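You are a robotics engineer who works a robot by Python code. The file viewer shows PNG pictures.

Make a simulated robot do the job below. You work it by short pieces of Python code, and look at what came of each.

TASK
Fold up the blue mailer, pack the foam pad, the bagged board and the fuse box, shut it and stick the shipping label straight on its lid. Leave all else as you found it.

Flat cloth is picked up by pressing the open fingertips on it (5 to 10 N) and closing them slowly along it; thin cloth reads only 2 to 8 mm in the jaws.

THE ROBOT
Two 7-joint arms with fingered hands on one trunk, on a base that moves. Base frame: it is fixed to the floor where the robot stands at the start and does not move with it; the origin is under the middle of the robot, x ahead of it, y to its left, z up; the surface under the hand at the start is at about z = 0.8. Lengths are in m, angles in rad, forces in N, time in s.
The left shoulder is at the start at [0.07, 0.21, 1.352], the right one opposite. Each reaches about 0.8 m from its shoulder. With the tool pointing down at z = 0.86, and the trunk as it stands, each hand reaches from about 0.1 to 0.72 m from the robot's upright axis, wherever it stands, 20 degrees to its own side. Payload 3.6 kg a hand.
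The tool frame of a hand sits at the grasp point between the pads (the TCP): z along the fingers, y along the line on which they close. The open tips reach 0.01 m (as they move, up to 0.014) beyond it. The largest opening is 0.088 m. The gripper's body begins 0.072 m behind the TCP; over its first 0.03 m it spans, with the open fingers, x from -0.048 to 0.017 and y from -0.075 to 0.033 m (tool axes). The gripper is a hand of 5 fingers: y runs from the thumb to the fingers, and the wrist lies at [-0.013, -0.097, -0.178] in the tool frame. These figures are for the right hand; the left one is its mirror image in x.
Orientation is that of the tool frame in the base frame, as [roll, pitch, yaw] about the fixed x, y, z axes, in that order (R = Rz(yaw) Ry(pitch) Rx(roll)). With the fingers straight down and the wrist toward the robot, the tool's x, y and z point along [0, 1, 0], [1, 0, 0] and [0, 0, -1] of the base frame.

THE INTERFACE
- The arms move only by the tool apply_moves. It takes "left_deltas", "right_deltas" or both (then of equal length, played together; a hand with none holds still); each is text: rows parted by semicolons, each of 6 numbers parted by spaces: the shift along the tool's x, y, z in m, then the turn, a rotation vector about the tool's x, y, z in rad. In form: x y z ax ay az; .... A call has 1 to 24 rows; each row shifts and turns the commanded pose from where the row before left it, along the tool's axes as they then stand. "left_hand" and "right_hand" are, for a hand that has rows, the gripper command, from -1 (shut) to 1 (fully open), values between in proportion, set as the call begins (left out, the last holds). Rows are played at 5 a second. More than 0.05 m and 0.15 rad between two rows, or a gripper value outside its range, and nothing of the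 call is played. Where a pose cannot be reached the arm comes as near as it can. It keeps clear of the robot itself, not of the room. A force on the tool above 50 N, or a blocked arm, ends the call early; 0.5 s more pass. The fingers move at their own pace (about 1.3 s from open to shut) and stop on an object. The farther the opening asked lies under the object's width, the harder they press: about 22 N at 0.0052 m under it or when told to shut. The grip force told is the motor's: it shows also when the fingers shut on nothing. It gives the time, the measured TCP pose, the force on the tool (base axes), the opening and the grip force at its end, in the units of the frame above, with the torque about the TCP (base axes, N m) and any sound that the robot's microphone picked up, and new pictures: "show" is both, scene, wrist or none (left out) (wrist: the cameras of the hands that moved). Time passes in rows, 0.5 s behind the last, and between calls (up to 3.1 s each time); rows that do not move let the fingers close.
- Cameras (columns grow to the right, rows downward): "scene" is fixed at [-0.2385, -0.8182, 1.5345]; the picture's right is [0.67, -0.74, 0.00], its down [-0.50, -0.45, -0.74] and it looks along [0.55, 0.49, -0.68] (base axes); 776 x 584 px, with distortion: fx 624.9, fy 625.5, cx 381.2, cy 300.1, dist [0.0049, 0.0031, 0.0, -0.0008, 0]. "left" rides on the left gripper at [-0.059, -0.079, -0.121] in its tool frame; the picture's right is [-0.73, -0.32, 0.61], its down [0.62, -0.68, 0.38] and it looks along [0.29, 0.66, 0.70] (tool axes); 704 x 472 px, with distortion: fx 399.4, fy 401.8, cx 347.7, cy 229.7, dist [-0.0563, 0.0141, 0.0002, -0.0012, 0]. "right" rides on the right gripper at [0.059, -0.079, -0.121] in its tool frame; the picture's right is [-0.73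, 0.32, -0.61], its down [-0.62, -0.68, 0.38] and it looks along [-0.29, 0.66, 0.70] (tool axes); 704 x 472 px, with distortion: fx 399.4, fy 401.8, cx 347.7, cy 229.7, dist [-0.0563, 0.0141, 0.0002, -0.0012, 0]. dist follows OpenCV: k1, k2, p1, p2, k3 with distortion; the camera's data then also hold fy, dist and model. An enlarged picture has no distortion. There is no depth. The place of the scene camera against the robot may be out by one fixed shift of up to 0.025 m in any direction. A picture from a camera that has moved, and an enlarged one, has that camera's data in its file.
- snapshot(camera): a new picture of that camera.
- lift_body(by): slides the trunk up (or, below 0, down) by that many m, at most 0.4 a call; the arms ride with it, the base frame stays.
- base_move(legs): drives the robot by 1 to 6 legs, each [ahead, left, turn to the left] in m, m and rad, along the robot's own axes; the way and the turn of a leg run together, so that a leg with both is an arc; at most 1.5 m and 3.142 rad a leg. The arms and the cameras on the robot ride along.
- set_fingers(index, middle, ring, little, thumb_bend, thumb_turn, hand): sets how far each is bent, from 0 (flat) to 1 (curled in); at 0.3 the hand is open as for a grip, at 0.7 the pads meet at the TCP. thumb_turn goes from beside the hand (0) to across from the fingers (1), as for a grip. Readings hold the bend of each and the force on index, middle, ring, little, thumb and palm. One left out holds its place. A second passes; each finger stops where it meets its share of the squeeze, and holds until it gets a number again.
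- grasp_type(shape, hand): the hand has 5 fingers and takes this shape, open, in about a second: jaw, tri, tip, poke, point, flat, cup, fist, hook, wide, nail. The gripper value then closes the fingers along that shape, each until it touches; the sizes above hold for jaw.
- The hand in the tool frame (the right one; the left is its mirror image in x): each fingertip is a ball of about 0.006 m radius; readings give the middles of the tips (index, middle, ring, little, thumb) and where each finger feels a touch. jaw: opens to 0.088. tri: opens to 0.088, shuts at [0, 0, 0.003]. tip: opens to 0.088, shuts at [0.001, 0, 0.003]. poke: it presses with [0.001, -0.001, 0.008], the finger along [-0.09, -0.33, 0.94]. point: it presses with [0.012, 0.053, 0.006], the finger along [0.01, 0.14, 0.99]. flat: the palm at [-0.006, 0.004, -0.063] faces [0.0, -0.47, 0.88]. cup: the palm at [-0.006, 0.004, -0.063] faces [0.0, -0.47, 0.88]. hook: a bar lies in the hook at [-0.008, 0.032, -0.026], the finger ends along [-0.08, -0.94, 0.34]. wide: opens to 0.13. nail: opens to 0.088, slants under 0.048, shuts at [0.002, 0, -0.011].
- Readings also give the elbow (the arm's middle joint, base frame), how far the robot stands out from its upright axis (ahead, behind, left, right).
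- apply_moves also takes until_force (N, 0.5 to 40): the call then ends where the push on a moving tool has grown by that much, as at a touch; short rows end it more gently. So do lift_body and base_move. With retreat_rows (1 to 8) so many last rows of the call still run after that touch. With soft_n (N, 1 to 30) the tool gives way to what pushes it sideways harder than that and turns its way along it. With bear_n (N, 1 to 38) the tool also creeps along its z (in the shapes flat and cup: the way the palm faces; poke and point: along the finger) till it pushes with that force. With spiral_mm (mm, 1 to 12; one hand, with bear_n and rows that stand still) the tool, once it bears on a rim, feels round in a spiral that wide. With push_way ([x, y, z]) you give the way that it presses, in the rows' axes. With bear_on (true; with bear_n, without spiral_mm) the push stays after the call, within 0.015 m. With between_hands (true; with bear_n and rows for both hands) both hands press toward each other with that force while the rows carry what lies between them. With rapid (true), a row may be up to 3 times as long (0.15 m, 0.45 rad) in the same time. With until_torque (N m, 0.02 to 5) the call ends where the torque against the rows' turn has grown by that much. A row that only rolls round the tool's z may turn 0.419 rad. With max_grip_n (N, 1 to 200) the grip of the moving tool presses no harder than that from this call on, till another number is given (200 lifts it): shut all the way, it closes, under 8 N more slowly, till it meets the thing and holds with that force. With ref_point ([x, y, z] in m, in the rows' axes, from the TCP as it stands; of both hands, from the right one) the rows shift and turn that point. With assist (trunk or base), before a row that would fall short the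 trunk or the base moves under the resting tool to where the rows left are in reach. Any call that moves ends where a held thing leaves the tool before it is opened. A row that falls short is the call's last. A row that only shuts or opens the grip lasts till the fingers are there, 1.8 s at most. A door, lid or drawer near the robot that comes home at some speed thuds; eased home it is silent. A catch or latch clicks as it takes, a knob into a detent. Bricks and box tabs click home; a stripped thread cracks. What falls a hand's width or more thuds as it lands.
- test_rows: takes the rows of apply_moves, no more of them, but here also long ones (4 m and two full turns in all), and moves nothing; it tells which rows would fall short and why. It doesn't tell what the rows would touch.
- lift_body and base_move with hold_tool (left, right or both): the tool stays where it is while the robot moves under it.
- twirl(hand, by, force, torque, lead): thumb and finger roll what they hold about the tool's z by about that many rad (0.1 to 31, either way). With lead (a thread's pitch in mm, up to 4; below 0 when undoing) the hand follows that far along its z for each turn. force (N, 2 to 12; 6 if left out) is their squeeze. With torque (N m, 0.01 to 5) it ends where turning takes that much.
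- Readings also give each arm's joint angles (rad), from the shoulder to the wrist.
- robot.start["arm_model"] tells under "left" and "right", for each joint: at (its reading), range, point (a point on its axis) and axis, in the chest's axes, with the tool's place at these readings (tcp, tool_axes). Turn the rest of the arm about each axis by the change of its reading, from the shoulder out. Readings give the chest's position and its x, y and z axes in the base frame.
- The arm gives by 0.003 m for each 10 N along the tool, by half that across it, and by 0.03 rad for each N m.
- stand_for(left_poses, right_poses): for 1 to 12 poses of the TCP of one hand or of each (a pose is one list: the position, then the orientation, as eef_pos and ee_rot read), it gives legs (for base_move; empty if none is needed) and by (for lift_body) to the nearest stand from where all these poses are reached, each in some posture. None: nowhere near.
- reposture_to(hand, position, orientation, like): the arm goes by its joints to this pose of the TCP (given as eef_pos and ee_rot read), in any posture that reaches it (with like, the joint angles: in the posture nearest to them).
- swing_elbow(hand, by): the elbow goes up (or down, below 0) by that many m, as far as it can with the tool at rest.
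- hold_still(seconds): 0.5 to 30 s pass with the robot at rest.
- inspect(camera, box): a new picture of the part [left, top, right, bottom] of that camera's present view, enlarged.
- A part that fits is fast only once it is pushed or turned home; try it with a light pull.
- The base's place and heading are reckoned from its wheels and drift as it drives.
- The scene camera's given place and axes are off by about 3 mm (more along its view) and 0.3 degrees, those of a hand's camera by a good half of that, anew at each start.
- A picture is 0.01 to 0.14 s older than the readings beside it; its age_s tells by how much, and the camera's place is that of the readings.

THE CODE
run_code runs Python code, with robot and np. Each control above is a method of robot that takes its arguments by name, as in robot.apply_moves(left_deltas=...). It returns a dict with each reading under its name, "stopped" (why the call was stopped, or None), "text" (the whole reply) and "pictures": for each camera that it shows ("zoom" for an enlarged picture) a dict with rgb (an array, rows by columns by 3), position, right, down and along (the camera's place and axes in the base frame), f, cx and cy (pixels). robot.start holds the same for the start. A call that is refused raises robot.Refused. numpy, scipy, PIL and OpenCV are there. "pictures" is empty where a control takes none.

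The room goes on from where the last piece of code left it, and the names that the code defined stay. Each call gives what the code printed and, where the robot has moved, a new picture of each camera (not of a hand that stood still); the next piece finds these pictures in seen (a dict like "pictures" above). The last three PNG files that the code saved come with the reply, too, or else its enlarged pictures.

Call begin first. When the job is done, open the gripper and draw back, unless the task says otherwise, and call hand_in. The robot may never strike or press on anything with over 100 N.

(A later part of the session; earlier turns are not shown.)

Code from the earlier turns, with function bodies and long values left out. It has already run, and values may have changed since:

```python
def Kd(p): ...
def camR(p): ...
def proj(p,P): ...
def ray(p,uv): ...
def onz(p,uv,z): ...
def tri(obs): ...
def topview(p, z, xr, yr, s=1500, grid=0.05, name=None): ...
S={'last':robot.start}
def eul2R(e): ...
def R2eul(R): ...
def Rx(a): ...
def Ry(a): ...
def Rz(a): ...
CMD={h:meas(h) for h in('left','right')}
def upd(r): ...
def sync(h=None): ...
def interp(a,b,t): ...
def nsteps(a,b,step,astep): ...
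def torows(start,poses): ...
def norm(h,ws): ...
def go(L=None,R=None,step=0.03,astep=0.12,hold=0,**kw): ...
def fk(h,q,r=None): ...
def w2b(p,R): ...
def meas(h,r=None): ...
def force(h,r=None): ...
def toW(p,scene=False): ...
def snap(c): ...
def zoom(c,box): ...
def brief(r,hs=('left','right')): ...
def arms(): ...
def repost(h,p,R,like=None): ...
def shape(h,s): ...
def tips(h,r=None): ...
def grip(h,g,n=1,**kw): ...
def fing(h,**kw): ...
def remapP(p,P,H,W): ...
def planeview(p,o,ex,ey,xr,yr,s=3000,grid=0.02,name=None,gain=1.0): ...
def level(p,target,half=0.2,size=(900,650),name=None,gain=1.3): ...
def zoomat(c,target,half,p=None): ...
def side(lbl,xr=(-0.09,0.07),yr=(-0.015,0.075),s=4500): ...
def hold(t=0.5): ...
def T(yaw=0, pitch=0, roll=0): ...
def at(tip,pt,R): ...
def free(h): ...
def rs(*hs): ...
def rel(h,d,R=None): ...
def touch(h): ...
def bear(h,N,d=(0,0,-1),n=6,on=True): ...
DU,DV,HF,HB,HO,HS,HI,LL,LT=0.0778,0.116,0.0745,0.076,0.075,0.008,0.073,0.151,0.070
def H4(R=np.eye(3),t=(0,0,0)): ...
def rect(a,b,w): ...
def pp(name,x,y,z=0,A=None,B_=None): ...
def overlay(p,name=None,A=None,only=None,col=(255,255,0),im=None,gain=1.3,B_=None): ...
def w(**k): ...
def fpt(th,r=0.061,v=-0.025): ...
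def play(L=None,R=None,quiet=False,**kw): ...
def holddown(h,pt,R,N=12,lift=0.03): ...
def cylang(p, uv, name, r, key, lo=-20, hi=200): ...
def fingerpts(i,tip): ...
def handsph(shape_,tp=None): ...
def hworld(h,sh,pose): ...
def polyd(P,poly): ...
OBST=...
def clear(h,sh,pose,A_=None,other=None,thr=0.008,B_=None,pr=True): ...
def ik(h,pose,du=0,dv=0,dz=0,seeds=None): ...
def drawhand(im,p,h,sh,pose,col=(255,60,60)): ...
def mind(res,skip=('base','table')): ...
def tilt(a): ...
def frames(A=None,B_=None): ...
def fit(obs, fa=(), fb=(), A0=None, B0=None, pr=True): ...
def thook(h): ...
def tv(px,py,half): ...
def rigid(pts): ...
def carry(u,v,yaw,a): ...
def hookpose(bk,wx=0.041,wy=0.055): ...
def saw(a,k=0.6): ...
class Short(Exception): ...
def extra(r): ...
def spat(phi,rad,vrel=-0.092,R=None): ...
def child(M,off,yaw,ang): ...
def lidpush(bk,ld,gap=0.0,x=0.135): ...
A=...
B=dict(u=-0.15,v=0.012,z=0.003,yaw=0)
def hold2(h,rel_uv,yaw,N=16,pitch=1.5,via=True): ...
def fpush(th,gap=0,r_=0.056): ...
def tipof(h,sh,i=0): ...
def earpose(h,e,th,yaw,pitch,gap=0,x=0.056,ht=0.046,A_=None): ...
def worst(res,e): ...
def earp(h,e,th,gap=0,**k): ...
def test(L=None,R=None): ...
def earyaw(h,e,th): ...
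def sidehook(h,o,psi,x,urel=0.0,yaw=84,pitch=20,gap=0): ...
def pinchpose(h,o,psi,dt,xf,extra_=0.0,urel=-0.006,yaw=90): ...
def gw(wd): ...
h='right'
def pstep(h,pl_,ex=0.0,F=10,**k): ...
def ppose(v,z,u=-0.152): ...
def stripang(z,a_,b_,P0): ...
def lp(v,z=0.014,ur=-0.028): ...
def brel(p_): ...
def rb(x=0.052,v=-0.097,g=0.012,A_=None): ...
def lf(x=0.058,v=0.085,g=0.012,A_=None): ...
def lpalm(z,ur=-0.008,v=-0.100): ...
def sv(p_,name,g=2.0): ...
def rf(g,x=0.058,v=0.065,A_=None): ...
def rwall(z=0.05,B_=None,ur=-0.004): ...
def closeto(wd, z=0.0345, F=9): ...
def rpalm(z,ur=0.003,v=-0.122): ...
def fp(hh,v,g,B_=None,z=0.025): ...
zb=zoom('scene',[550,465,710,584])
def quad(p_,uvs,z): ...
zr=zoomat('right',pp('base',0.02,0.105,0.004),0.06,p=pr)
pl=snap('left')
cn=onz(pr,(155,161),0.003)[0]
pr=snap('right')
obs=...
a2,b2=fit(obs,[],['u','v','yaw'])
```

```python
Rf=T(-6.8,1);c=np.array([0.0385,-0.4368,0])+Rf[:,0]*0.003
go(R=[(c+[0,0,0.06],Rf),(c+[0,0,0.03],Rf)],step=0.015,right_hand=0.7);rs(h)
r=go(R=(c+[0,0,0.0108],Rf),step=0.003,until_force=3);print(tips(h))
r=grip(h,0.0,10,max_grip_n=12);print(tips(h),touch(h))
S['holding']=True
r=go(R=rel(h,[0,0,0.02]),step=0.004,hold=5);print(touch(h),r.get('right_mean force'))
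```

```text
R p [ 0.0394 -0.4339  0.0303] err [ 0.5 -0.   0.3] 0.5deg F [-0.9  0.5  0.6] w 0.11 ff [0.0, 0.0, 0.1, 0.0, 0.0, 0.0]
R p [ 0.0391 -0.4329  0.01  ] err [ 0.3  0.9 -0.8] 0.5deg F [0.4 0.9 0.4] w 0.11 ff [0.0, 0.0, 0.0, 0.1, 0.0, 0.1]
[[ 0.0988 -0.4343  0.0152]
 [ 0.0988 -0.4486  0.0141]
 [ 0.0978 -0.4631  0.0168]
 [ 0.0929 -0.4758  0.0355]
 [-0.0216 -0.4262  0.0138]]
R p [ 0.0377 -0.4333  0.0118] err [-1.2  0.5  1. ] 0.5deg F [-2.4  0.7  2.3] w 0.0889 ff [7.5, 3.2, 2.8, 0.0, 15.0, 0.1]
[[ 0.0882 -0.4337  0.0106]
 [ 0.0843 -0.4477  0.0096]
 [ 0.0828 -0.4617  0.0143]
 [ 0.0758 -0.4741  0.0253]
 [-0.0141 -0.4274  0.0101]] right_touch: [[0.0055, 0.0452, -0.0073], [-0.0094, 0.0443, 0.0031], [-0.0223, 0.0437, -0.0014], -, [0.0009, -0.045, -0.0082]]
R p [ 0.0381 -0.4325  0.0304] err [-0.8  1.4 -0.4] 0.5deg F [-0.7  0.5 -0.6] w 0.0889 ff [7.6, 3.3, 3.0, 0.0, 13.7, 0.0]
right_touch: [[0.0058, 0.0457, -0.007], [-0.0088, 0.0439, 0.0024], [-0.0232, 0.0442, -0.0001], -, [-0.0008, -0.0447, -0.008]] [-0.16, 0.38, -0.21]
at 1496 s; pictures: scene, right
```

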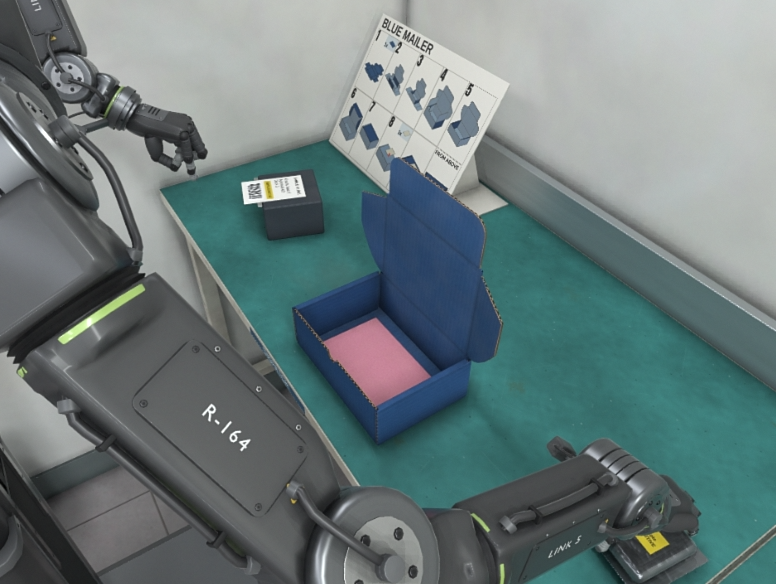

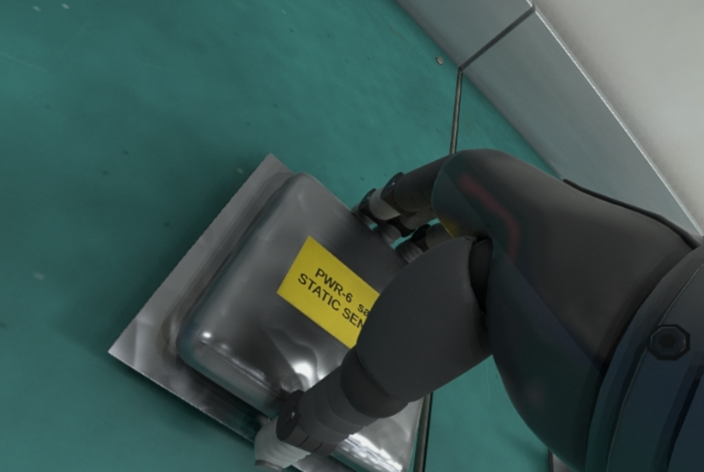

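```python
tg=pp('base',-0.002,-0.022,0);tg[2]=0;Rb=T(B['yaw']-0.5,1)
WP=[(np.array([-0.02,-0.31,0.04]),T(-4,1)),(np.array([-0.085,-0.27,0.06]),T(0,1)),(np.array([-0.09,-0.245,0.103]),T(0,1)),(np.array([-0.085,-0.13,0.103]),Rb),(tg+[0,0,0.103],Rb),(tg+[0,0,0.035],Rb)]
r=test(R=WP)
if 'every row' in r['text']:
    r=go(R=WP[:5],step=0.02);print(touch(h))
    if not r['stopped']:
        r=go(R=WP[5],step=0.008,until_force=3)
        r=go(R=(tg+[0,0,0.022],Rb),step=0.002,until_force=2.5);print(tips(h),touch(h))
```

```text
TEST: every row is in reach | right fingertips at the last pose, as now bent (base frame): [[0.257, -0.429, 0.832], [0.253, -0.442, 0.831], [0.248, -0.455, 0.834], [0.24, -0.466, 0.847], [0.157, -0.408, 0.831]]
R p [-0.0796 -0.0649  0.102 ] err [-1.1  0.3 -1. ] 0.5deg F [-0.2 -0.3 -1. ] w 0.0879 ff [7.5, 3.1, 3.2, 0.0, 13.6, 0.0]
right_touch: [[0.0048, 0.0444, -0.0054], [-0.009, 0.0443, 0.0033], [-0.0242, 0.0437, 0.0003], -, [0.0014, -0.0463, -0.007]]
R p [-0.0815 -0.0647  0.0338] err [-2.9  0.5 -1.2] 0.5deg F [-0.1  0.2 -0.9] w 0.0874 ff [7.1, 3.3, 1.9, 0.1, 12.2, 0.1]
  STOP: stopped in row 7 (right hand): the force on the tool changed by as much as was asked; the commanded pose now l
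R p [-0.0797 -0.0645  0.0265] err [0. 0. 0.] 0.0deg F [0.3 0.5 0.1] w 0.0821 ff [7.3, 3.3, 2.3, 0.0, 12.6, 0.1]
[[-0.0292 -0.0587  0.0256]
 [-0.03   -0.0728  0.0248]
 [-0.0298 -0.0863  0.0272]
 [-0.0365 -0.0999  0.0402]
 [-0.132  -0.0656  0.0244]] right_touch: [[0.006, 0.0446, -0.0046], [-0.0089, 0.0447, 0.0034], [-0.0227, 0.0443, -0.0001], -, [0.0006, -0.0458, -0.007]]
at 1507 s; pictures: scene, right
```

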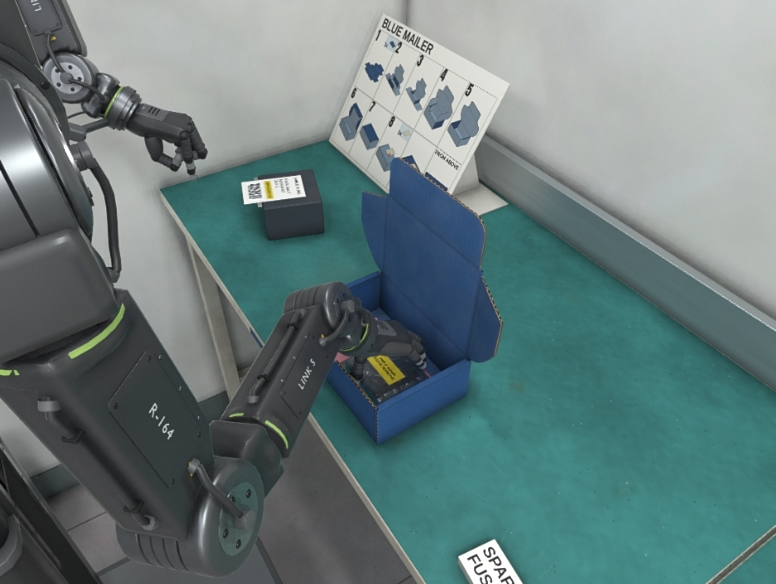

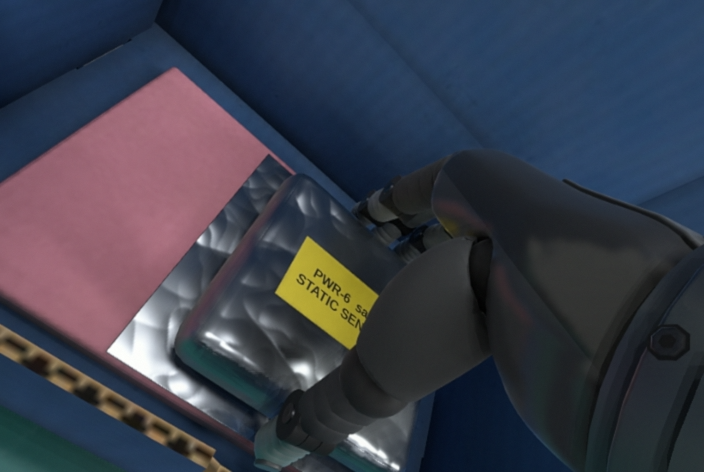

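```python
S['holding']=False
r=grip(h,0.58,4,max_grip_n=200);print(touch(h));rs(h)
go(R=rel(h,[0,0,0.08]),step=0.012,until_force=4)
pr0=snap('right');sv(pr0,'r0.png',1.5)
go(R=[(np.array([-0.10,-0.15,0.12]),T(5,5)),(np.array([-0.13,-0.39,0.115]),T(0,3))],step=0.03);shape(h,'jaw');grip(h,1.0,2,quiet=True);rs(h);arms()
pr=snap('right');sv(pr,'r.png',1.3)
```

```text
R p [-0.0809 -0.0636  0.0246] err [-1.3  0.9 -1.9] 0.2deg F [ 0.5  0.4 -0.4] w 0.1029 ff [0.0, 0.0, 0.0, 0.0, 0.0, 0.0]
None
R p [-0.0817 -0.0658  0.1052] err [-0.7 -2.2  0.6] 0.0deg F [ 0.5  0.4 -0.6] w 0.1029 ff [0.0, 0.1, 0.0, 0.0, 0.1, 0.1]
R p [-0.1299 -0.3925  0.1157] err [ 0.1 -2.5  0.7] 0.2deg F [ 0.5  0.1 -0.1] w 0.1029 ff [0.0, 0.0, 0.0, 0.0, 0.1, 0.0]
left q [-0.627, 2.061, -0.63, 2.363, -1.377, -0.7, 2.615] elbowW [-0.346   0.4795  0.6309]
right q [-0.557, 1.154, -0.068, 1.991, 0.407, -0.583, 0.798] elbowW [-0.4841 -0.4986  0.4172]
chestW [-0.5086 -0.0081  0.5398] base [-0.1894, -0.2499, -0.268]
at 1518 s; pictures: scene, right, r0.png, r.png
```

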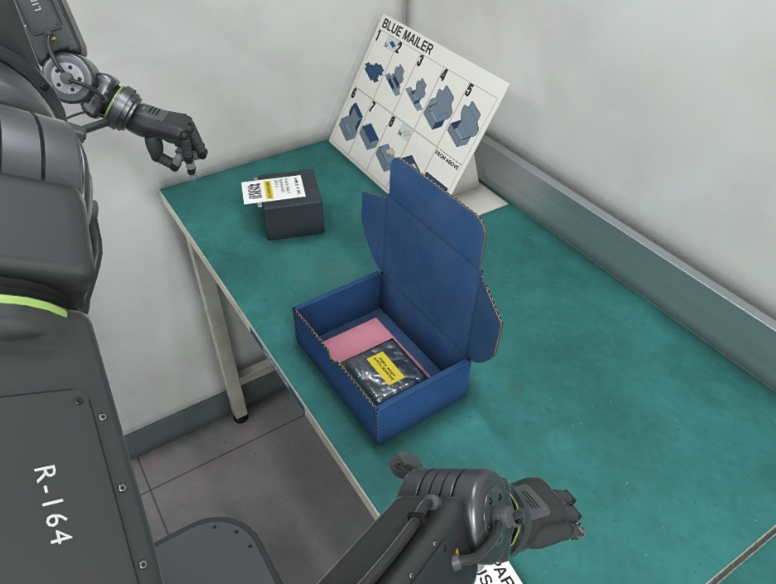

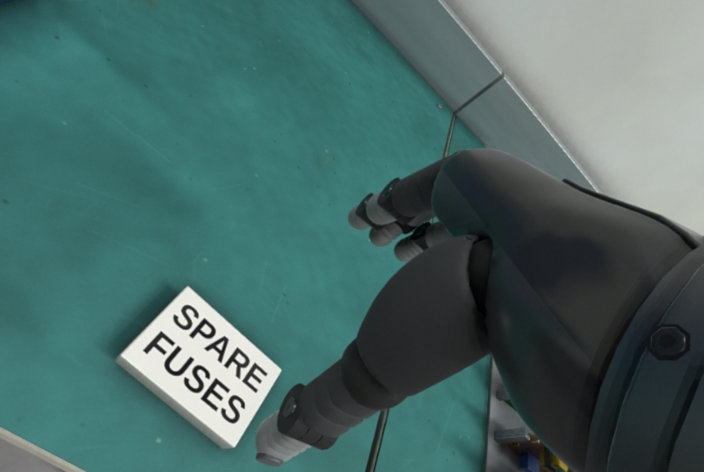

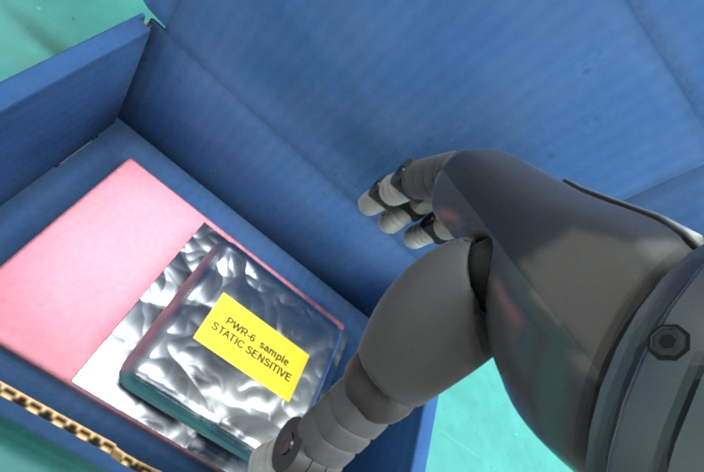

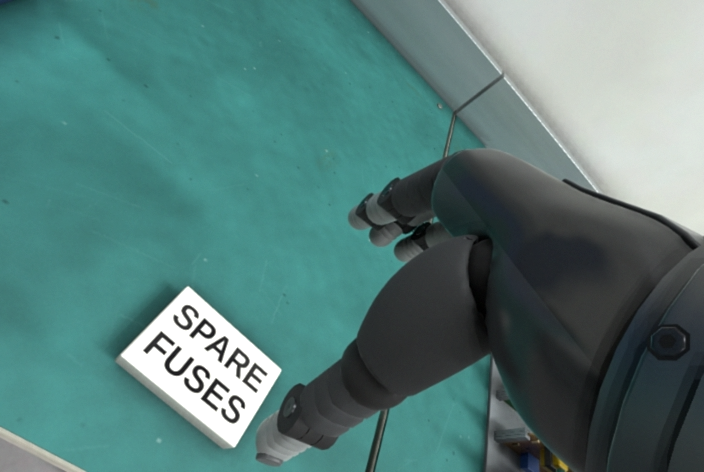

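```python
for z_ in (0.018,0.024,0.03): quad(pr,[(188,287),(282,371),(233,447),(118,357)],z_)
# second view for height
go(R=(np.array([-0.075,-0.35,0.10]),T(15,-3)),step=0.03,quiet=True)
pr2=snap('right');sv(pr2,'r.png',1.3)
print('bag seam left', [brel(onz(pr0,uv,0.0155)[0]) for uv in [(205,222),(72,382)]],'foam',[brel(onz(pr0,uv,0.0145)[0]) for uv in [(131,159),(344,327)]],'corner',brel(onz(pr0,(118,119),0.003)[0]))
```

```text
c [-0.136  -0.3838  0.018 ] edges [0.073  0.0483 0.0722 0.0495] ang [-97.3 171.1  83.7  -7.9]
c [-0.1382 -0.3824  0.024 ] edges [0.071  0.0469 0.0702 0.0481] ang [-97.3 171.1  83.7  -7.9]
c [-0.1404 -0.3809  0.03  ] edges [0.0689 0.0456 0.0682 0.0467] ang [-97.3 171.1  83.7  -7.9]
bag seam left [array([0.0481, 0.0316, 0.0125]), array([-0.0542,  0.0331,  0.0125])] foam [array([0.0517, 0.0842, 0.0115]), array([ 0.0494, -0.0807,  0.0115])] corner [ 0.0758  0.1088 -0.    ]
at 1520 s; pictures: scene, right, r.png
```

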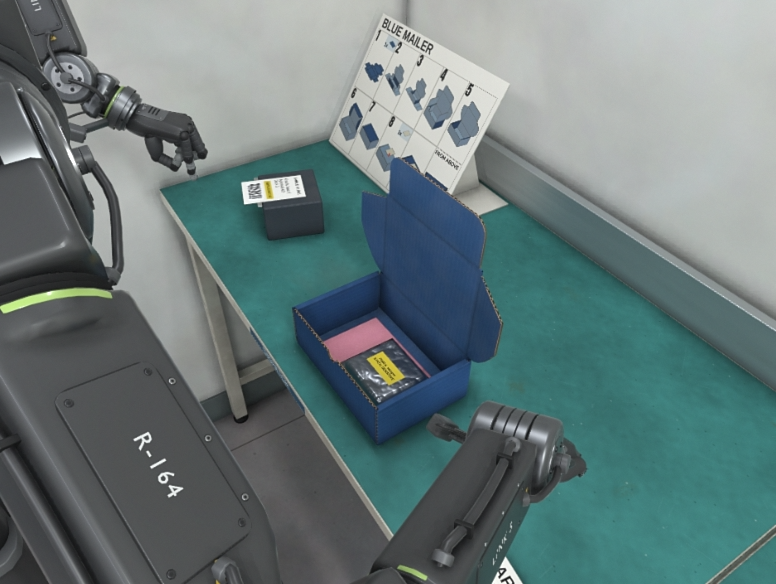

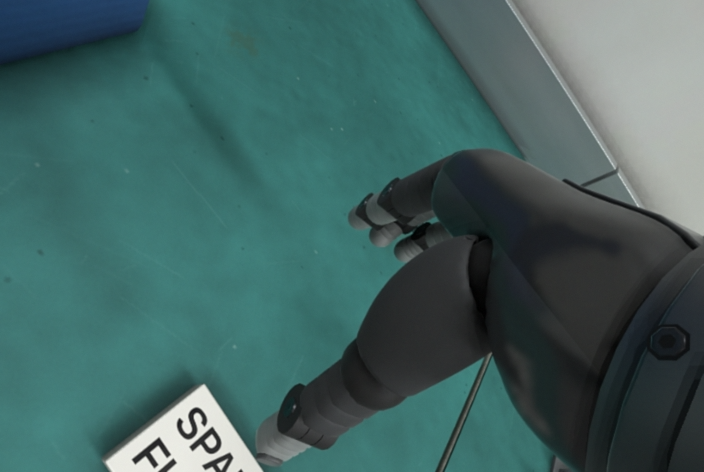

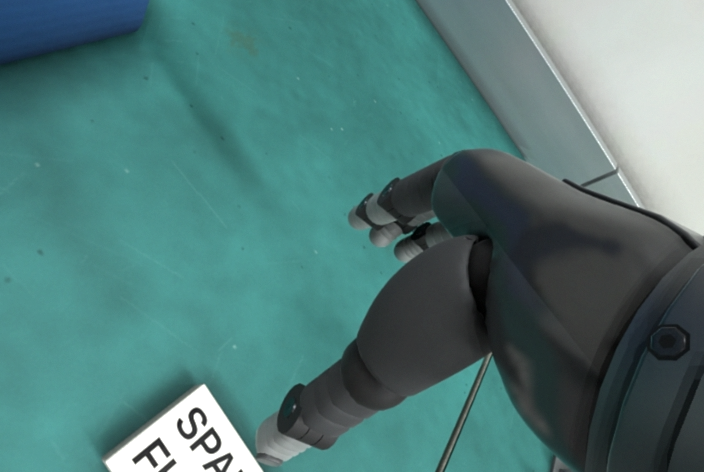

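```python
t1=tri([(pr,(188,287)),(pr2,(203,385))]);t2=tri([(pr,(118,357)),(pr2,(104,459))]);print(t1,t2)
hf=float((t1[0][2]+t2[0][2])/2);Q=quad(pr,[(188,287),(282,371),(233,447),(118,357)],hf);c=Q.mean(0);c[2]=0
Rf=T(82.5,1);c=c+Rf[:,0]*0.004
shape(h,'wide');grip(h,0.5,2,quiet=True);rs(h)
tg=pp('base',-0.002,0.058+0.004,0);tg[2]=0;Rb=T(B['yaw'],1)
r=test(R=[(c+[0,0,0.08],Rf),(c+[0,0,0.012],Rf),(c+[0,0,0.05],Rf),(np.array([-0.11,-0.26,0.11]),T(30,1)),(np.array([-0.085,-0.1,0.105]),Rb),(tg+[0,0,0.105],Rb),(tg+[0,0,0.025],Rb)])
clear('right','jaw',(tg+[0,0,0.026],Rb),thr=0.015)
go(R=[(c+[0,0,0.08],Rf),(c+[0,0,0.05],Rf)],step=0.02);arms();rs(h)
pr=snap('right');sv(pr,'r.png',1.3)
```

```text
(array([-0.1064, -0.3506,  0.0156]), array([0.0008, 0.0008])) (array([-0.1536, -0.3444,  0.0074]), array([0.0005, 0.0005]))
c [-0.1336 -0.3853  0.0115] edges [0.0753 0.0497 0.0745 0.051 ] ang [-97.3 171.1  83.7  -7.9]
  TEST: every row is in reach | right fingertips at the last pose, as now bent (base frame): [[0.286, -0.348, 0.828], [0.283, -0.362, 0.827], [0.281, -0.376, 0.831], [0.274, -0.387, 0.848], [0.178, -0.326, 0.827]]
right jaw | 
R p [-0.138  -0.3837  0.0504] err [-0.4  1.1  0.4] 0.5deg F [-0.6  0.3 -0.2] w 0.0969 ff [0.0, 0.1, 0.0, 0.1, 0.0, 0.0]
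left q [-0.627, 2.061, -0.632, 2.365, -1.377, -0.702, 2.615] elbowW [-0.3457  0.4803  0.6294]
right q [0.164, 1.047, -0.621, 1.311, 1.888, -1.068, -1.754] elbowW [-0.3896 -0.4771  0.376 ]
chestW [-0.508  -0.0082  0.5398] base [-0.1894, -0.2499, -0.268]
at 1525 s; pictures: scene, right, r.png
```

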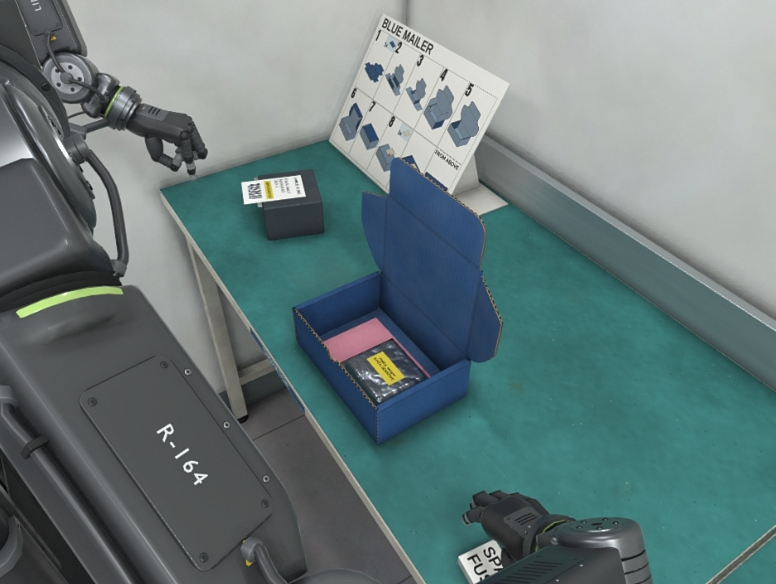

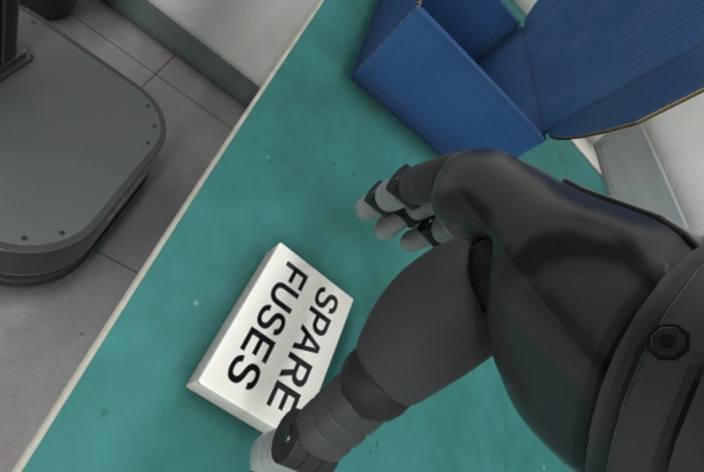

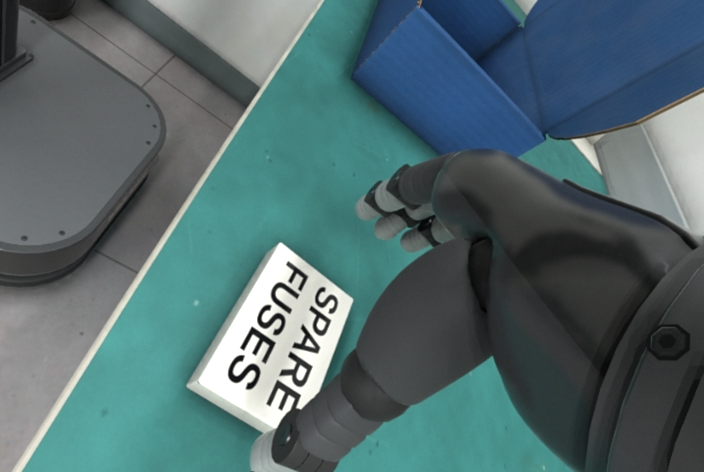

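```python
import inspect as _i
print(CMD, S)
ps=snap('scene'); pr=snap('right')
sv(ps,'s.png'); sv(pr,'r.png')
print(meas(h)); print(tips(h))
```

```text
{'left': (array([-0.2079,  0.2841,  0.2154]), array([[ 0.5821,  0.7777,  0.2373],
       [ 0.8131, -0.556 , -0.1722],
       [-0.002 ,  0.2932, -0.956 ]])), 'right': (array([-0.138 , -0.3837,  0.0504]), array([[-0.9913,  0.1318, -0.0017],
       [ 0.1317,  0.991 ,  0.025 ],
       [ 0.005 ,  0.0246, -0.9997]]))} {'last': {'stopped': None, 'text': "time_s: 1524.9\nleft_eef_pos: [0.1803, -0.0507, 1.0165]\nleft_ee_rot: [2.844, 0.002, 0.679]\nleft_wrist_force: [0.1, 0.5, -0.8]\nleft_wrist_torque: [-0.02, 0.0, 0.0]\nleft_grip_width: 0.0\nleft_gripper_force: 0.0\nleft_shape: poke\nleft_bend: [0.71, 0.93, 0.95, 0.96, 1.0, 1.0]\nleft_finger forces: [0.0, 0.0, 0.1, 0.1, 0.0, 0.1]\nleft_fingertips: [[-0.002, 0.0004, 0.0011], [0.0078, -0.0024, -0.0395], [0.0211, -0.0066, -0.0457], [0.0314, -0.0067, -0.0517], [-0.0049, -0.0028, -0.0348]]\nleft_joint angles: [-0.627, 2.061, -0.632, 2.365, -1.377, -0.702, 2.615]\nleft_elbow: [0.0982, 0.1752, 1.4294]\nright_eef_pos: [0.0675, -0.7129, 0.8504]\nright_ee_rot: [3.117, -0.005, 2.739]\nright_wrist_force: [-0.5, 0.4, -0.2]\nright_wrist_torque: [0.0, 0.06, -0.02]\nright_grip_width: 0.0969\nright_gripper_force: 0.1\nright_shape: wide\nright_bend: [0.27, 0.27, 0.26, 0.25, 0.13, 0.97]\nright_finger forces: [0.0, 0.1, 0.0, 0.1, 0.0, 0.0]\nright_fingertips: [[0.0045, 0.0544, -0.0003], [-0.0086, 0.0536, 0.0012], [-0.0229, 0.0563, -0.0028], [-0.036, 0.0516, -0.0197], [-0.0002, -0.0551, -0.001]]\nright_joint angles: [0.164, 1.047, -0.621, 1.311, 1.888, -1.068, -1.754]\nright_elbow: [-0.1999, -0.7356, 1.176]\nright joints allow a turn about the tool's z of: [0.698, -2.094]\ntrunk travel left (down, up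): [-0.876, 0.064]\nrobot x, y, heading: [-0.1894, -0.2499, -0.268]\nstands out: [0.428, 0.267, 0.564, 0.547]\nchest position: [-0.1887, -0.2521, 1.3398]\nchest axes: [[0.9635, -0.2679, -0.0016], [0.2679, 0.9635, 0.0001], [0.0015, -0.0006, 1.0]]\nstops so far: 1", 'time_s': 1524.9, 'left_eef_pos': [0.1803, -0.0507, 1.0165], 'left_ee_rot': [2.844, 0.002, 0.679], 'left_wrist_force': [0.1, 0.5, -0.8], 'left_wrist_torque': [-0.02, 0.0, 0.0], 'left_grip_width': 0.0, 'left_gripper_force': 0.0, 'left_shape': 'poke', 'left_bend': [0.71, 0.93, 0.95, 0.96, 1.0, 1.0], 'left_finger forces': [0.0, 0.0, 0.1, 0.1, 0.0, 0.1], 'left_fingertips': [[-0.002, 0.0004, 0.0011], [0.0078, -0.0024, -0.0395], [0.0211, -0.0066, -0.0457], [0.0314, -0.0067, -0.0517], [-0.0049, -0.0028, -0.0348]], 'left_joint angles': [-0.627, 2.061, -0.632, 2.365, -1.377, -0.702, 2.615], 'left_elbow': [0.0982, 0.1752, 1.4294], 'right_eef_pos': [0.0675, -0.7129, 0.8504], 'right_ee_rot': [3.117, -0.005, 2.739], 'right_wrist_force': [-0.5, 0.4, -0.2], 'right_wrist_torque': [0.0, 0.06, -0.02], 'right_grip_width': 0.0969, 'right_gripper_force': 0.1, 'right_shape': 'wide', 'right_bend': [0.27, 0.27, 0.26, 0.25, 0.13, 0.97], 'right_finger forces': [0.0, 0.1, 0.0, 0.1, 0.0, 0.0], 'right_fingertips': [[0.0045, 0.0544, -0.0003], [-0.0086, 0.0536, 0.0012], [-0.0229, 0.0563, -0.0028], [-0.036, 0.0516, -0.0197], [-0.0002, -0.0551, -0.001]], 'right_joint angles': [0.164, 1.047, -0.621, 1.311, 1.888, -1.068, -1.754], 'right_elbow': [-0.1999, -0.7356, 1.176], "right joints allow a turn about the tool's z of": [0.698, -2.094], 'trunk travel left (down, up)': [-0.876, 0.064], 'robot x, y, heading': [-0.1894, -0.2499, -0.268], 'stands out': [0.428, 0.267, 0.564, 0.547], 'chest position': [-0.1887, -0.2521, 1.3398], 'chest axes': [[0.9635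, -0.2679, -0.0016], [0.2679, 0.9635, 0.0001], [0.0015, -0.0006, 1.0]], 'stops so far': 1, 'pictures': {}}, 'lax': False, 'holding': False}
(array([-0.138 , -0.3837,  0.0504]), array([[-0.9913,  0.1318, -0.0017],
       [ 0.1317,  0.991 ,  0.025 ],
       [ 0.005 ,  0.0246, -0.9997]]))
[[-0.1353 -0.3292  0.0521]
 [-0.1224 -0.3317  0.0505]
 [-0.1078 -0.331   0.0545]
 [-0.0955 -0.3378  0.0712]
 [-0.145  -0.4384  0.05  ]]
at 1525 s; pictures: s.png, r.png
```

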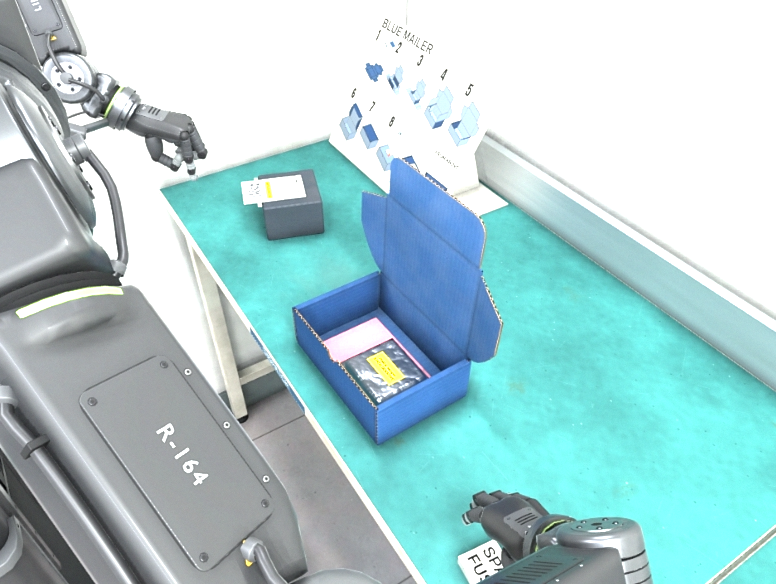

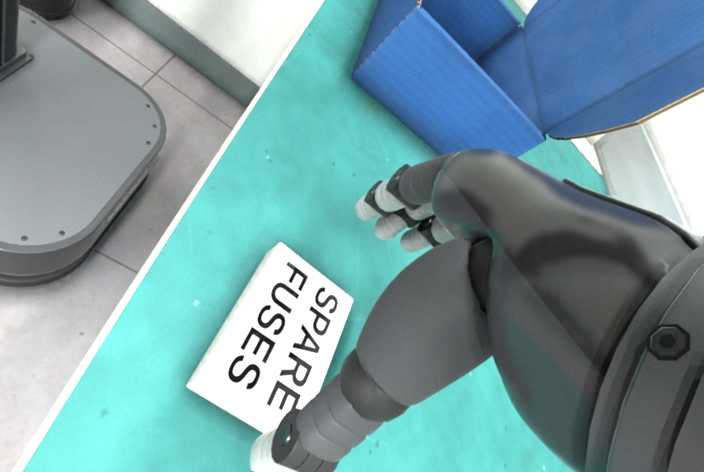

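```python
for z in (0.008,0.012,0.016,0.02,0.025):
    P=[onz(pr,uv,z)[0] for uv in [(280,243),(353,300),(197,381)]]
    print(z,np.round(P,4).tolist(), np.round([np.linalg.norm(P[0]-P[1]),np.linalg.norm(P[0]-P[2])],4))
zr=zoom('right',[170,220,380,460]); 
import dis
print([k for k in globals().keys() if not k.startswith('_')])
print(A,B)
```

```text
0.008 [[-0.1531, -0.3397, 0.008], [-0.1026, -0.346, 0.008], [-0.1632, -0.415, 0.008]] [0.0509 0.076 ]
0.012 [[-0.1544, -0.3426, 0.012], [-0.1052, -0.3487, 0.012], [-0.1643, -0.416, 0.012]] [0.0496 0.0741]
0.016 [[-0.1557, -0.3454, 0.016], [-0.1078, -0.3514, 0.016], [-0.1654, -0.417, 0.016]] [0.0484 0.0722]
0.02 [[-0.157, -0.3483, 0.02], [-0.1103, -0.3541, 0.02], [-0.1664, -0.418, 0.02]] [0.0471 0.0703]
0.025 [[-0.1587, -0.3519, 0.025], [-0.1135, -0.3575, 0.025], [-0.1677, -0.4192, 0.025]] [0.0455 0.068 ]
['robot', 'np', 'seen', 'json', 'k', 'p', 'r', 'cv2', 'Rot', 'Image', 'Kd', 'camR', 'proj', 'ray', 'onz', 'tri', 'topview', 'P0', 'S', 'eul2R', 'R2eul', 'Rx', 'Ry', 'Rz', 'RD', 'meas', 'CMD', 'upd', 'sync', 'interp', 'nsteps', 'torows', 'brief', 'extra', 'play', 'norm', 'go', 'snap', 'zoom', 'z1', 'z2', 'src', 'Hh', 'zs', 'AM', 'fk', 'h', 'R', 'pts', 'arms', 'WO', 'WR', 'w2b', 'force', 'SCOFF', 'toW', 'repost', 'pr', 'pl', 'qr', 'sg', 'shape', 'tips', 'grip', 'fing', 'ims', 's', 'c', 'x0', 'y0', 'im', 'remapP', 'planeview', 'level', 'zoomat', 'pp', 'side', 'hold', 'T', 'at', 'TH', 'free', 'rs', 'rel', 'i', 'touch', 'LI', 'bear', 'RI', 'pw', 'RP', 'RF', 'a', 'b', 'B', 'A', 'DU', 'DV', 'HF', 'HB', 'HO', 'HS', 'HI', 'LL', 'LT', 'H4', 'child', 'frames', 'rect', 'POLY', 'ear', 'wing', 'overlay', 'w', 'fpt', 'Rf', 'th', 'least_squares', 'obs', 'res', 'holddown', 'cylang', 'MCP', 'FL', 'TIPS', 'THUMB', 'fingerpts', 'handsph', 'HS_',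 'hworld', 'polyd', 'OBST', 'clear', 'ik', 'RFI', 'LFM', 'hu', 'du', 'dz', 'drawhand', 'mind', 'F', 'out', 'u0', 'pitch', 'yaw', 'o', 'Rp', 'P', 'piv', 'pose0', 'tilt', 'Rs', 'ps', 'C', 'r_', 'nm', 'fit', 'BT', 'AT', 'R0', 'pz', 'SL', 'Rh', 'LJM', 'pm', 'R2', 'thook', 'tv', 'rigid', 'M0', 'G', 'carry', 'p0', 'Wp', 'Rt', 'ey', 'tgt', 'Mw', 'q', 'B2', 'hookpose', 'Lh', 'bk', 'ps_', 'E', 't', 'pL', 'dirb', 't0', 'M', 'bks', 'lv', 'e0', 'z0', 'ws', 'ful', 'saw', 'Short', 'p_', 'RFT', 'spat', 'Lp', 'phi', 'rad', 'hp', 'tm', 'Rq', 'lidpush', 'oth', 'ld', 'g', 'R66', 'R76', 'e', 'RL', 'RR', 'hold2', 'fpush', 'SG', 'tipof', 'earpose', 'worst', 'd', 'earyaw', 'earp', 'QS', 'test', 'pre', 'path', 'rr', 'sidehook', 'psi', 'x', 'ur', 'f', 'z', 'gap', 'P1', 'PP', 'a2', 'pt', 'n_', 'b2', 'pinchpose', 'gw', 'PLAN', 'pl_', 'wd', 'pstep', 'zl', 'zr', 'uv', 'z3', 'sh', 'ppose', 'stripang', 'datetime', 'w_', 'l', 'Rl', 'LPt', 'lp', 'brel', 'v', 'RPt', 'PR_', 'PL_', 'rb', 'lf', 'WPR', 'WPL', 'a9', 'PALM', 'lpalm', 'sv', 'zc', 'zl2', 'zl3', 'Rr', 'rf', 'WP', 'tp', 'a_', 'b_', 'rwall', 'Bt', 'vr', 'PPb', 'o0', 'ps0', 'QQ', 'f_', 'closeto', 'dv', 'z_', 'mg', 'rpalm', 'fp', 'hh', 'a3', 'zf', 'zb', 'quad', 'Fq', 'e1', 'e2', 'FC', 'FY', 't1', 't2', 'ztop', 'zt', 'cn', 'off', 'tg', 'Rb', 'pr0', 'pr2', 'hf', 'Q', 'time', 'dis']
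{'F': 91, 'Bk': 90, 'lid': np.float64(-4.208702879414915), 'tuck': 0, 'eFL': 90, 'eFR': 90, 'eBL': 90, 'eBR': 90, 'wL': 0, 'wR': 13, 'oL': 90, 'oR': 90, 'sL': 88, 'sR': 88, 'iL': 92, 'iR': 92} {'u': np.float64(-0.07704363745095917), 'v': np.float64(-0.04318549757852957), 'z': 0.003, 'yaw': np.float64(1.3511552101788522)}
at 1525 s; pictures: 1108_zoom.png
```

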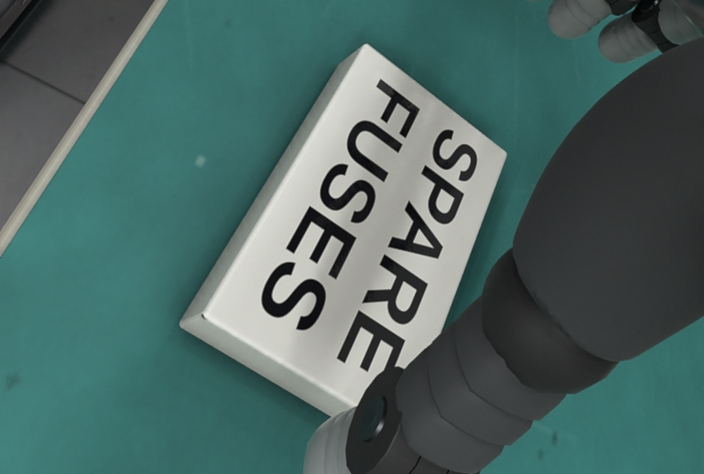

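```python
bot=onz(zr,(180,324),0)[0]; print(bot, zr['position'])
for z in (0.012,0.016,0.02,0.025,0.03):
    print(z, onz(zr,(203,316),z)[0]-bot, [np.round(onz(zr,uv,z)[0],4).tolist() for uv in [(366,44),(507,154),(203,316)]])
print(onz(zr,(338,66),0)[0])
```

```text
[-0.1641 -0.4162  0.    ] [-0.206  -0.4551  0.1693]
0.012 [0.0004 0.0001 0.012 ] [[-0.1542, -0.3423, 0.012], [-0.105, -0.3485, 0.012], [-0.1637, -0.4161, 0.012]]
0.016 [-0.0007 -0.0009  0.016 ] [[-0.1555, -0.3451, 0.016], [-0.1076, -0.3512, 0.016], [-0.1648, -0.4171, 0.016]]
0.02 [-0.0018 -0.0019  0.02  ] [[-0.1569, -0.348, 0.02], [-0.1102, -0.3539, 0.02], [-0.1659, -0.4181, 0.02]]
0.025 [-0.0031 -0.0032  0.025 ] [[-0.1585, -0.3516, 0.025], [-0.1134, -0.3573, 0.025], [-0.1672, -0.4194, 0.025]]
0.03 [-0.0044 -0.0044  0.03  ] [[-0.1601, -0.3552, 0.03], [-0.1166, -0.3607, 0.03], [-0.1685, -0.4206, 0.03]]
[-0.1551 -0.3445  0.    ]
at 1525 s; pictures: none, as the robot has not moved
```

```python
Rf=T(82.5,1)
go(R=(np.array([-0.1376,-0.3838,0.022]),Rf),step=0.015,hold=1)
go(R=(np.array([-0.1376,-0.3838,0.008]),Rf),step=0.003,until_force=3)
print(tips(h), meas(h)[0])
```

```text
R p [-0.1377 -0.3819  0.022 ] err [-0.1  1.9 -0. ] 0.2deg F [-0.7 -0.1  0.3] w 0.0969 ff [0.0, 0.0, 0.1, 0.0, 0.0, 0.0]
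R p [-0.1357 -0.3826  0.008 ] err [1.9 1.2 0. ] 0.2deg F [ 0.4  0.  -0.3] w 0.0969 ff [0.0, 0.1, 0.1, 0.0, 0.0, 0.0]
[[-0.1329 -0.3281  0.0093]
 [-0.1201 -0.3306  0.0078]
 [-0.1055 -0.3299  0.0119]
 [-0.0933 -0.3366  0.0288]
 [-0.1428 -0.4372  0.008 ]] [-0.1357 -0.3826  0.008 ]
at 1527 s; pictures: scene, right
```

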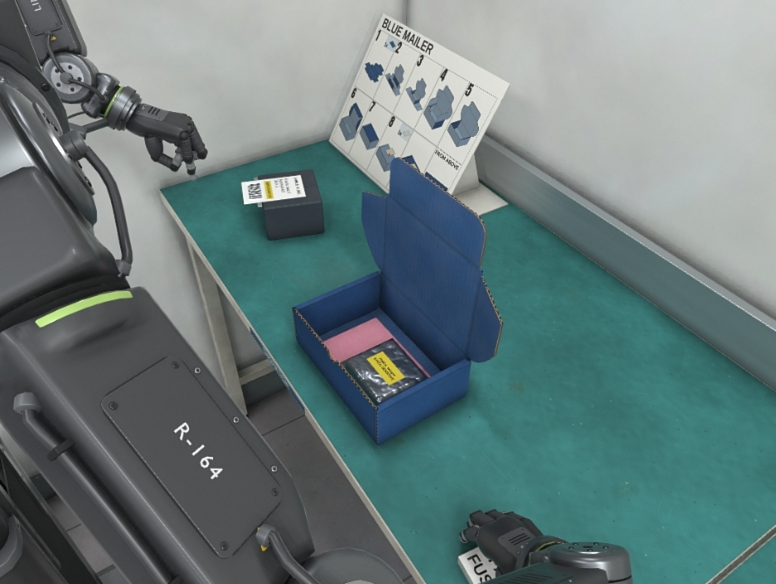

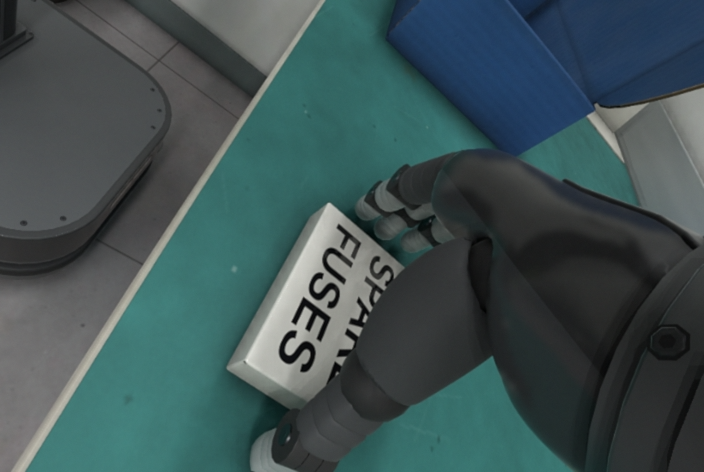

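```python
rel(h,(-0.0015,0,0.002))
grip(h,-1,3,max_grip_n=12)
print(tips(h), meas(h)[0]); print(S['last']['text'][S['last']['text'].find('right_eef'):][:900])
```

```text
R p [-0.1361 -0.3838  0.0099] err [ 1.5 -0.   1.9] 0.2deg F [-0.3 -0.4  3.7] w 0.0707 ff [5.3, 3.6, 1.9, 0.0, 11.8, 0.0]
[[-0.1352 -0.3432  0.0076]
 [-0.1218 -0.3442  0.008 ]
 [-0.1076 -0.3458  0.0102]
 [-0.0959 -0.3528  0.0204]
 [-0.1424 -0.4269  0.0062]] [-0.1361 -0.3838  0.0099]
right_eef_pos: [0.0693, -0.7135, 0.8099]
right_ee_rot: [3.123, 0.003, 2.738]
right_wrist_force: [-0.4, -0.3, 3.7]
right_mean force: [-0.06, -0.24, 1.26]
right_wrist_torque: [-0.09, 0.03, -0.02]
right_grip_width: 0.0707
right_gripper_force: 12.4
right_shape: wide
right_bend: [0.39, 0.38, 0.39, 0.44, 0.38, 0.98]
right_finger forces: [5.3, 3.6, 1.9, 0.0, 11.8, 0.0]
right_fingertips: [[0.0045, 0.0403, 0.003], [-0.0089, 0.0411, 0.0027], [-0.0232, 0.0415, 0.0005], [-0.0357, 0.0363, -0.0097], [0.0006, -0.0436, 0.0029]]
right_touch: [[0.0045, 0.0367, 0.0033], [-0.0078, 0.0377, 0.0054], [-0.0222, 0.0368, 0.001], -, [0.0007, -0.0399, 0.0005]]
right_joint angles: [0.215, 0.946, -0.677, 1.138, 1.881, -1.056, -1.868]
right_elbow: [-0.1829, -0.7204, 1.1522]
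right joints allow a turn about the tool's z of: [0.873, -1.92]
trunk travel left (down, up): [-0.876, 0.064]
robot x, y, heading: [-0.1894, -0.24
at 1529 s; pictures: scene, right
```

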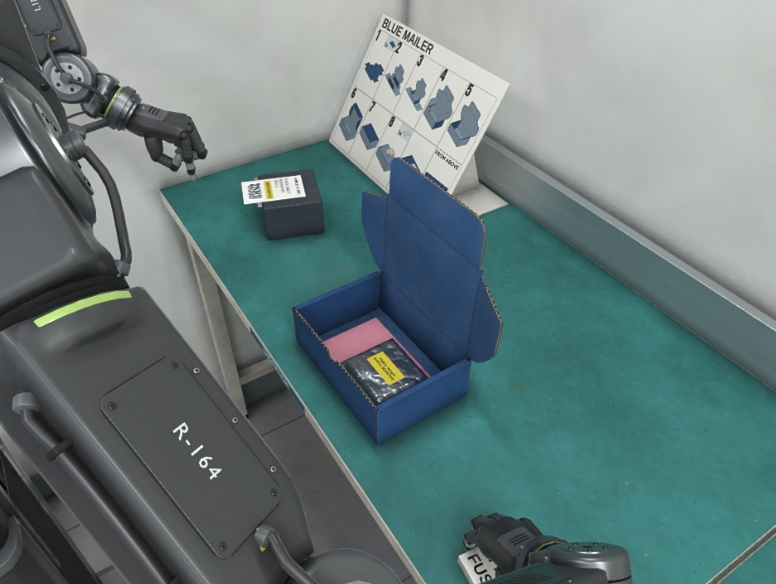

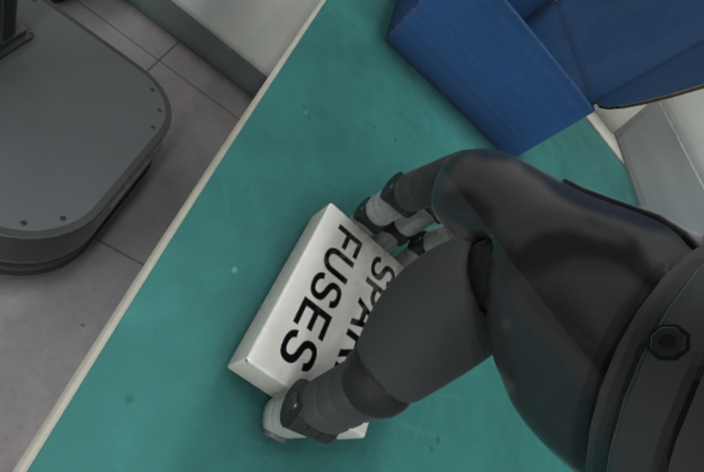

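```python
S['holding']=True
sync()
go(R=rel(h,(0,0,0.025)),step=0.006,hold=3)
print(tips(h)); print(S['last']['right_touch'], S['last']['right_mean force'])
```

```text
R p [-0.137  -0.384   0.0341] err [-0.9 -0.1 -0.8] 0.0deg F [-0.6 -1.1 -0.5] w 0.0696 ff [7.1, 3.6, 1.9, 0.0, 12.7, 0.0]
[[-0.1361 -0.3434  0.0318]
 [-0.1227 -0.3444  0.0322]
 [-0.1085 -0.3459  0.0344]
 [-0.0968 -0.3529  0.0446]
 [-0.1436 -0.4254  0.0301]]
[[0.005, 0.0377, 0.0027], [-0.0092, 0.0367, 0.0028], [-0.023, 0.038, -0.0001], None, [0.0014, -0.0369, 0.0001]] [0.13, 0.25, -0.32]
at 1531 s; pictures: scene, right
```

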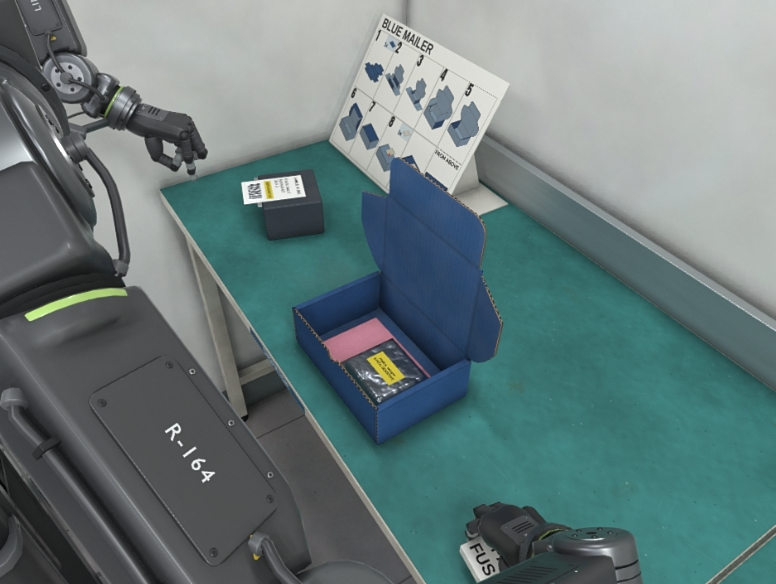

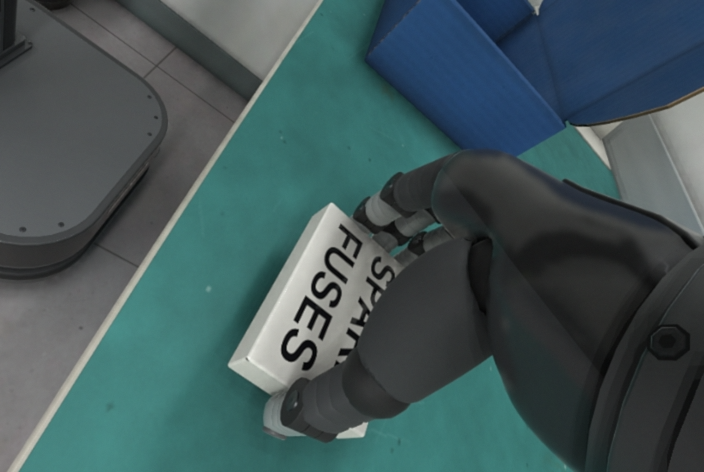

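```python
print(OBST.keys())
for k_ in list(OBST.keys()):
    if any(s_ in k_ for s_ in ('bag','foam','fuse')): OBST.pop(k_)
Rb=T(B['yaw'],1); tg=pp('base',-0.002,0.062); print(tg)
for z in (0.105,0.06,0.025):
    clear(h,'jaw',(np.array([tg[0],tg[1],z]),Rb),thr=0.02)
wps=[(np.array([-0.135,-0.38,0.07]),Rf),(np.array([-0.11,-0.26,0.11]),T(30,1)),(np.array([-0.088,-0.1,0.11]),T(5,1)),(np.array([tg[0]-0.005,tg[1],0.105]),Rb)]
for q_ in wps: clear(h,'jaw',q_,thr=0.02)
```

```text
dict_keys(['table', 'printer', 'bag', 'fuse', 'foam', 'board', 'back', 'rack', 'label'])
[-0.0805  0.0188  0.003 ]
right jaw | lid/middle2:19 lid/middle3:20
right jaw | lid/middle2:16 Bk/middle2:16 Bk/middle3:17 F/thumb3:17 lid/middle1:17 lid/middle3:17 F/thumb2:20
right jaw | base/thumb3:14 base/middle3:14 base/index3:15 Bk/middle1:16 Bk/middle2:16 Bk/middle3:17 base/ring3:17 table/thumb3:17 table/middle3:17 F/thumb3:18 table/index3:18
right jaw | 
right jaw | 
right jaw | 
right jaw |
at 1531 s; pictures: none, as the robot has not moved
```

```python
OBST.pop('board',None) if False else None
go(R=wps,step=0.02,astep=0.1,hold=2)
pr=snap('right'); overlay(pr,'r.png',gain=1.2)
```

```text
R p [-0.0842  0.0207  0.1018] err [ 1.3  1.9 -3.2] 0.4deg F [-0.5 -0.   0.3] w 0.0696 ff [6.7, 3.5, 1.9, 0.1, 12.0, 0.0]
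at 1538 s; pictures: scene, right, r.png
```

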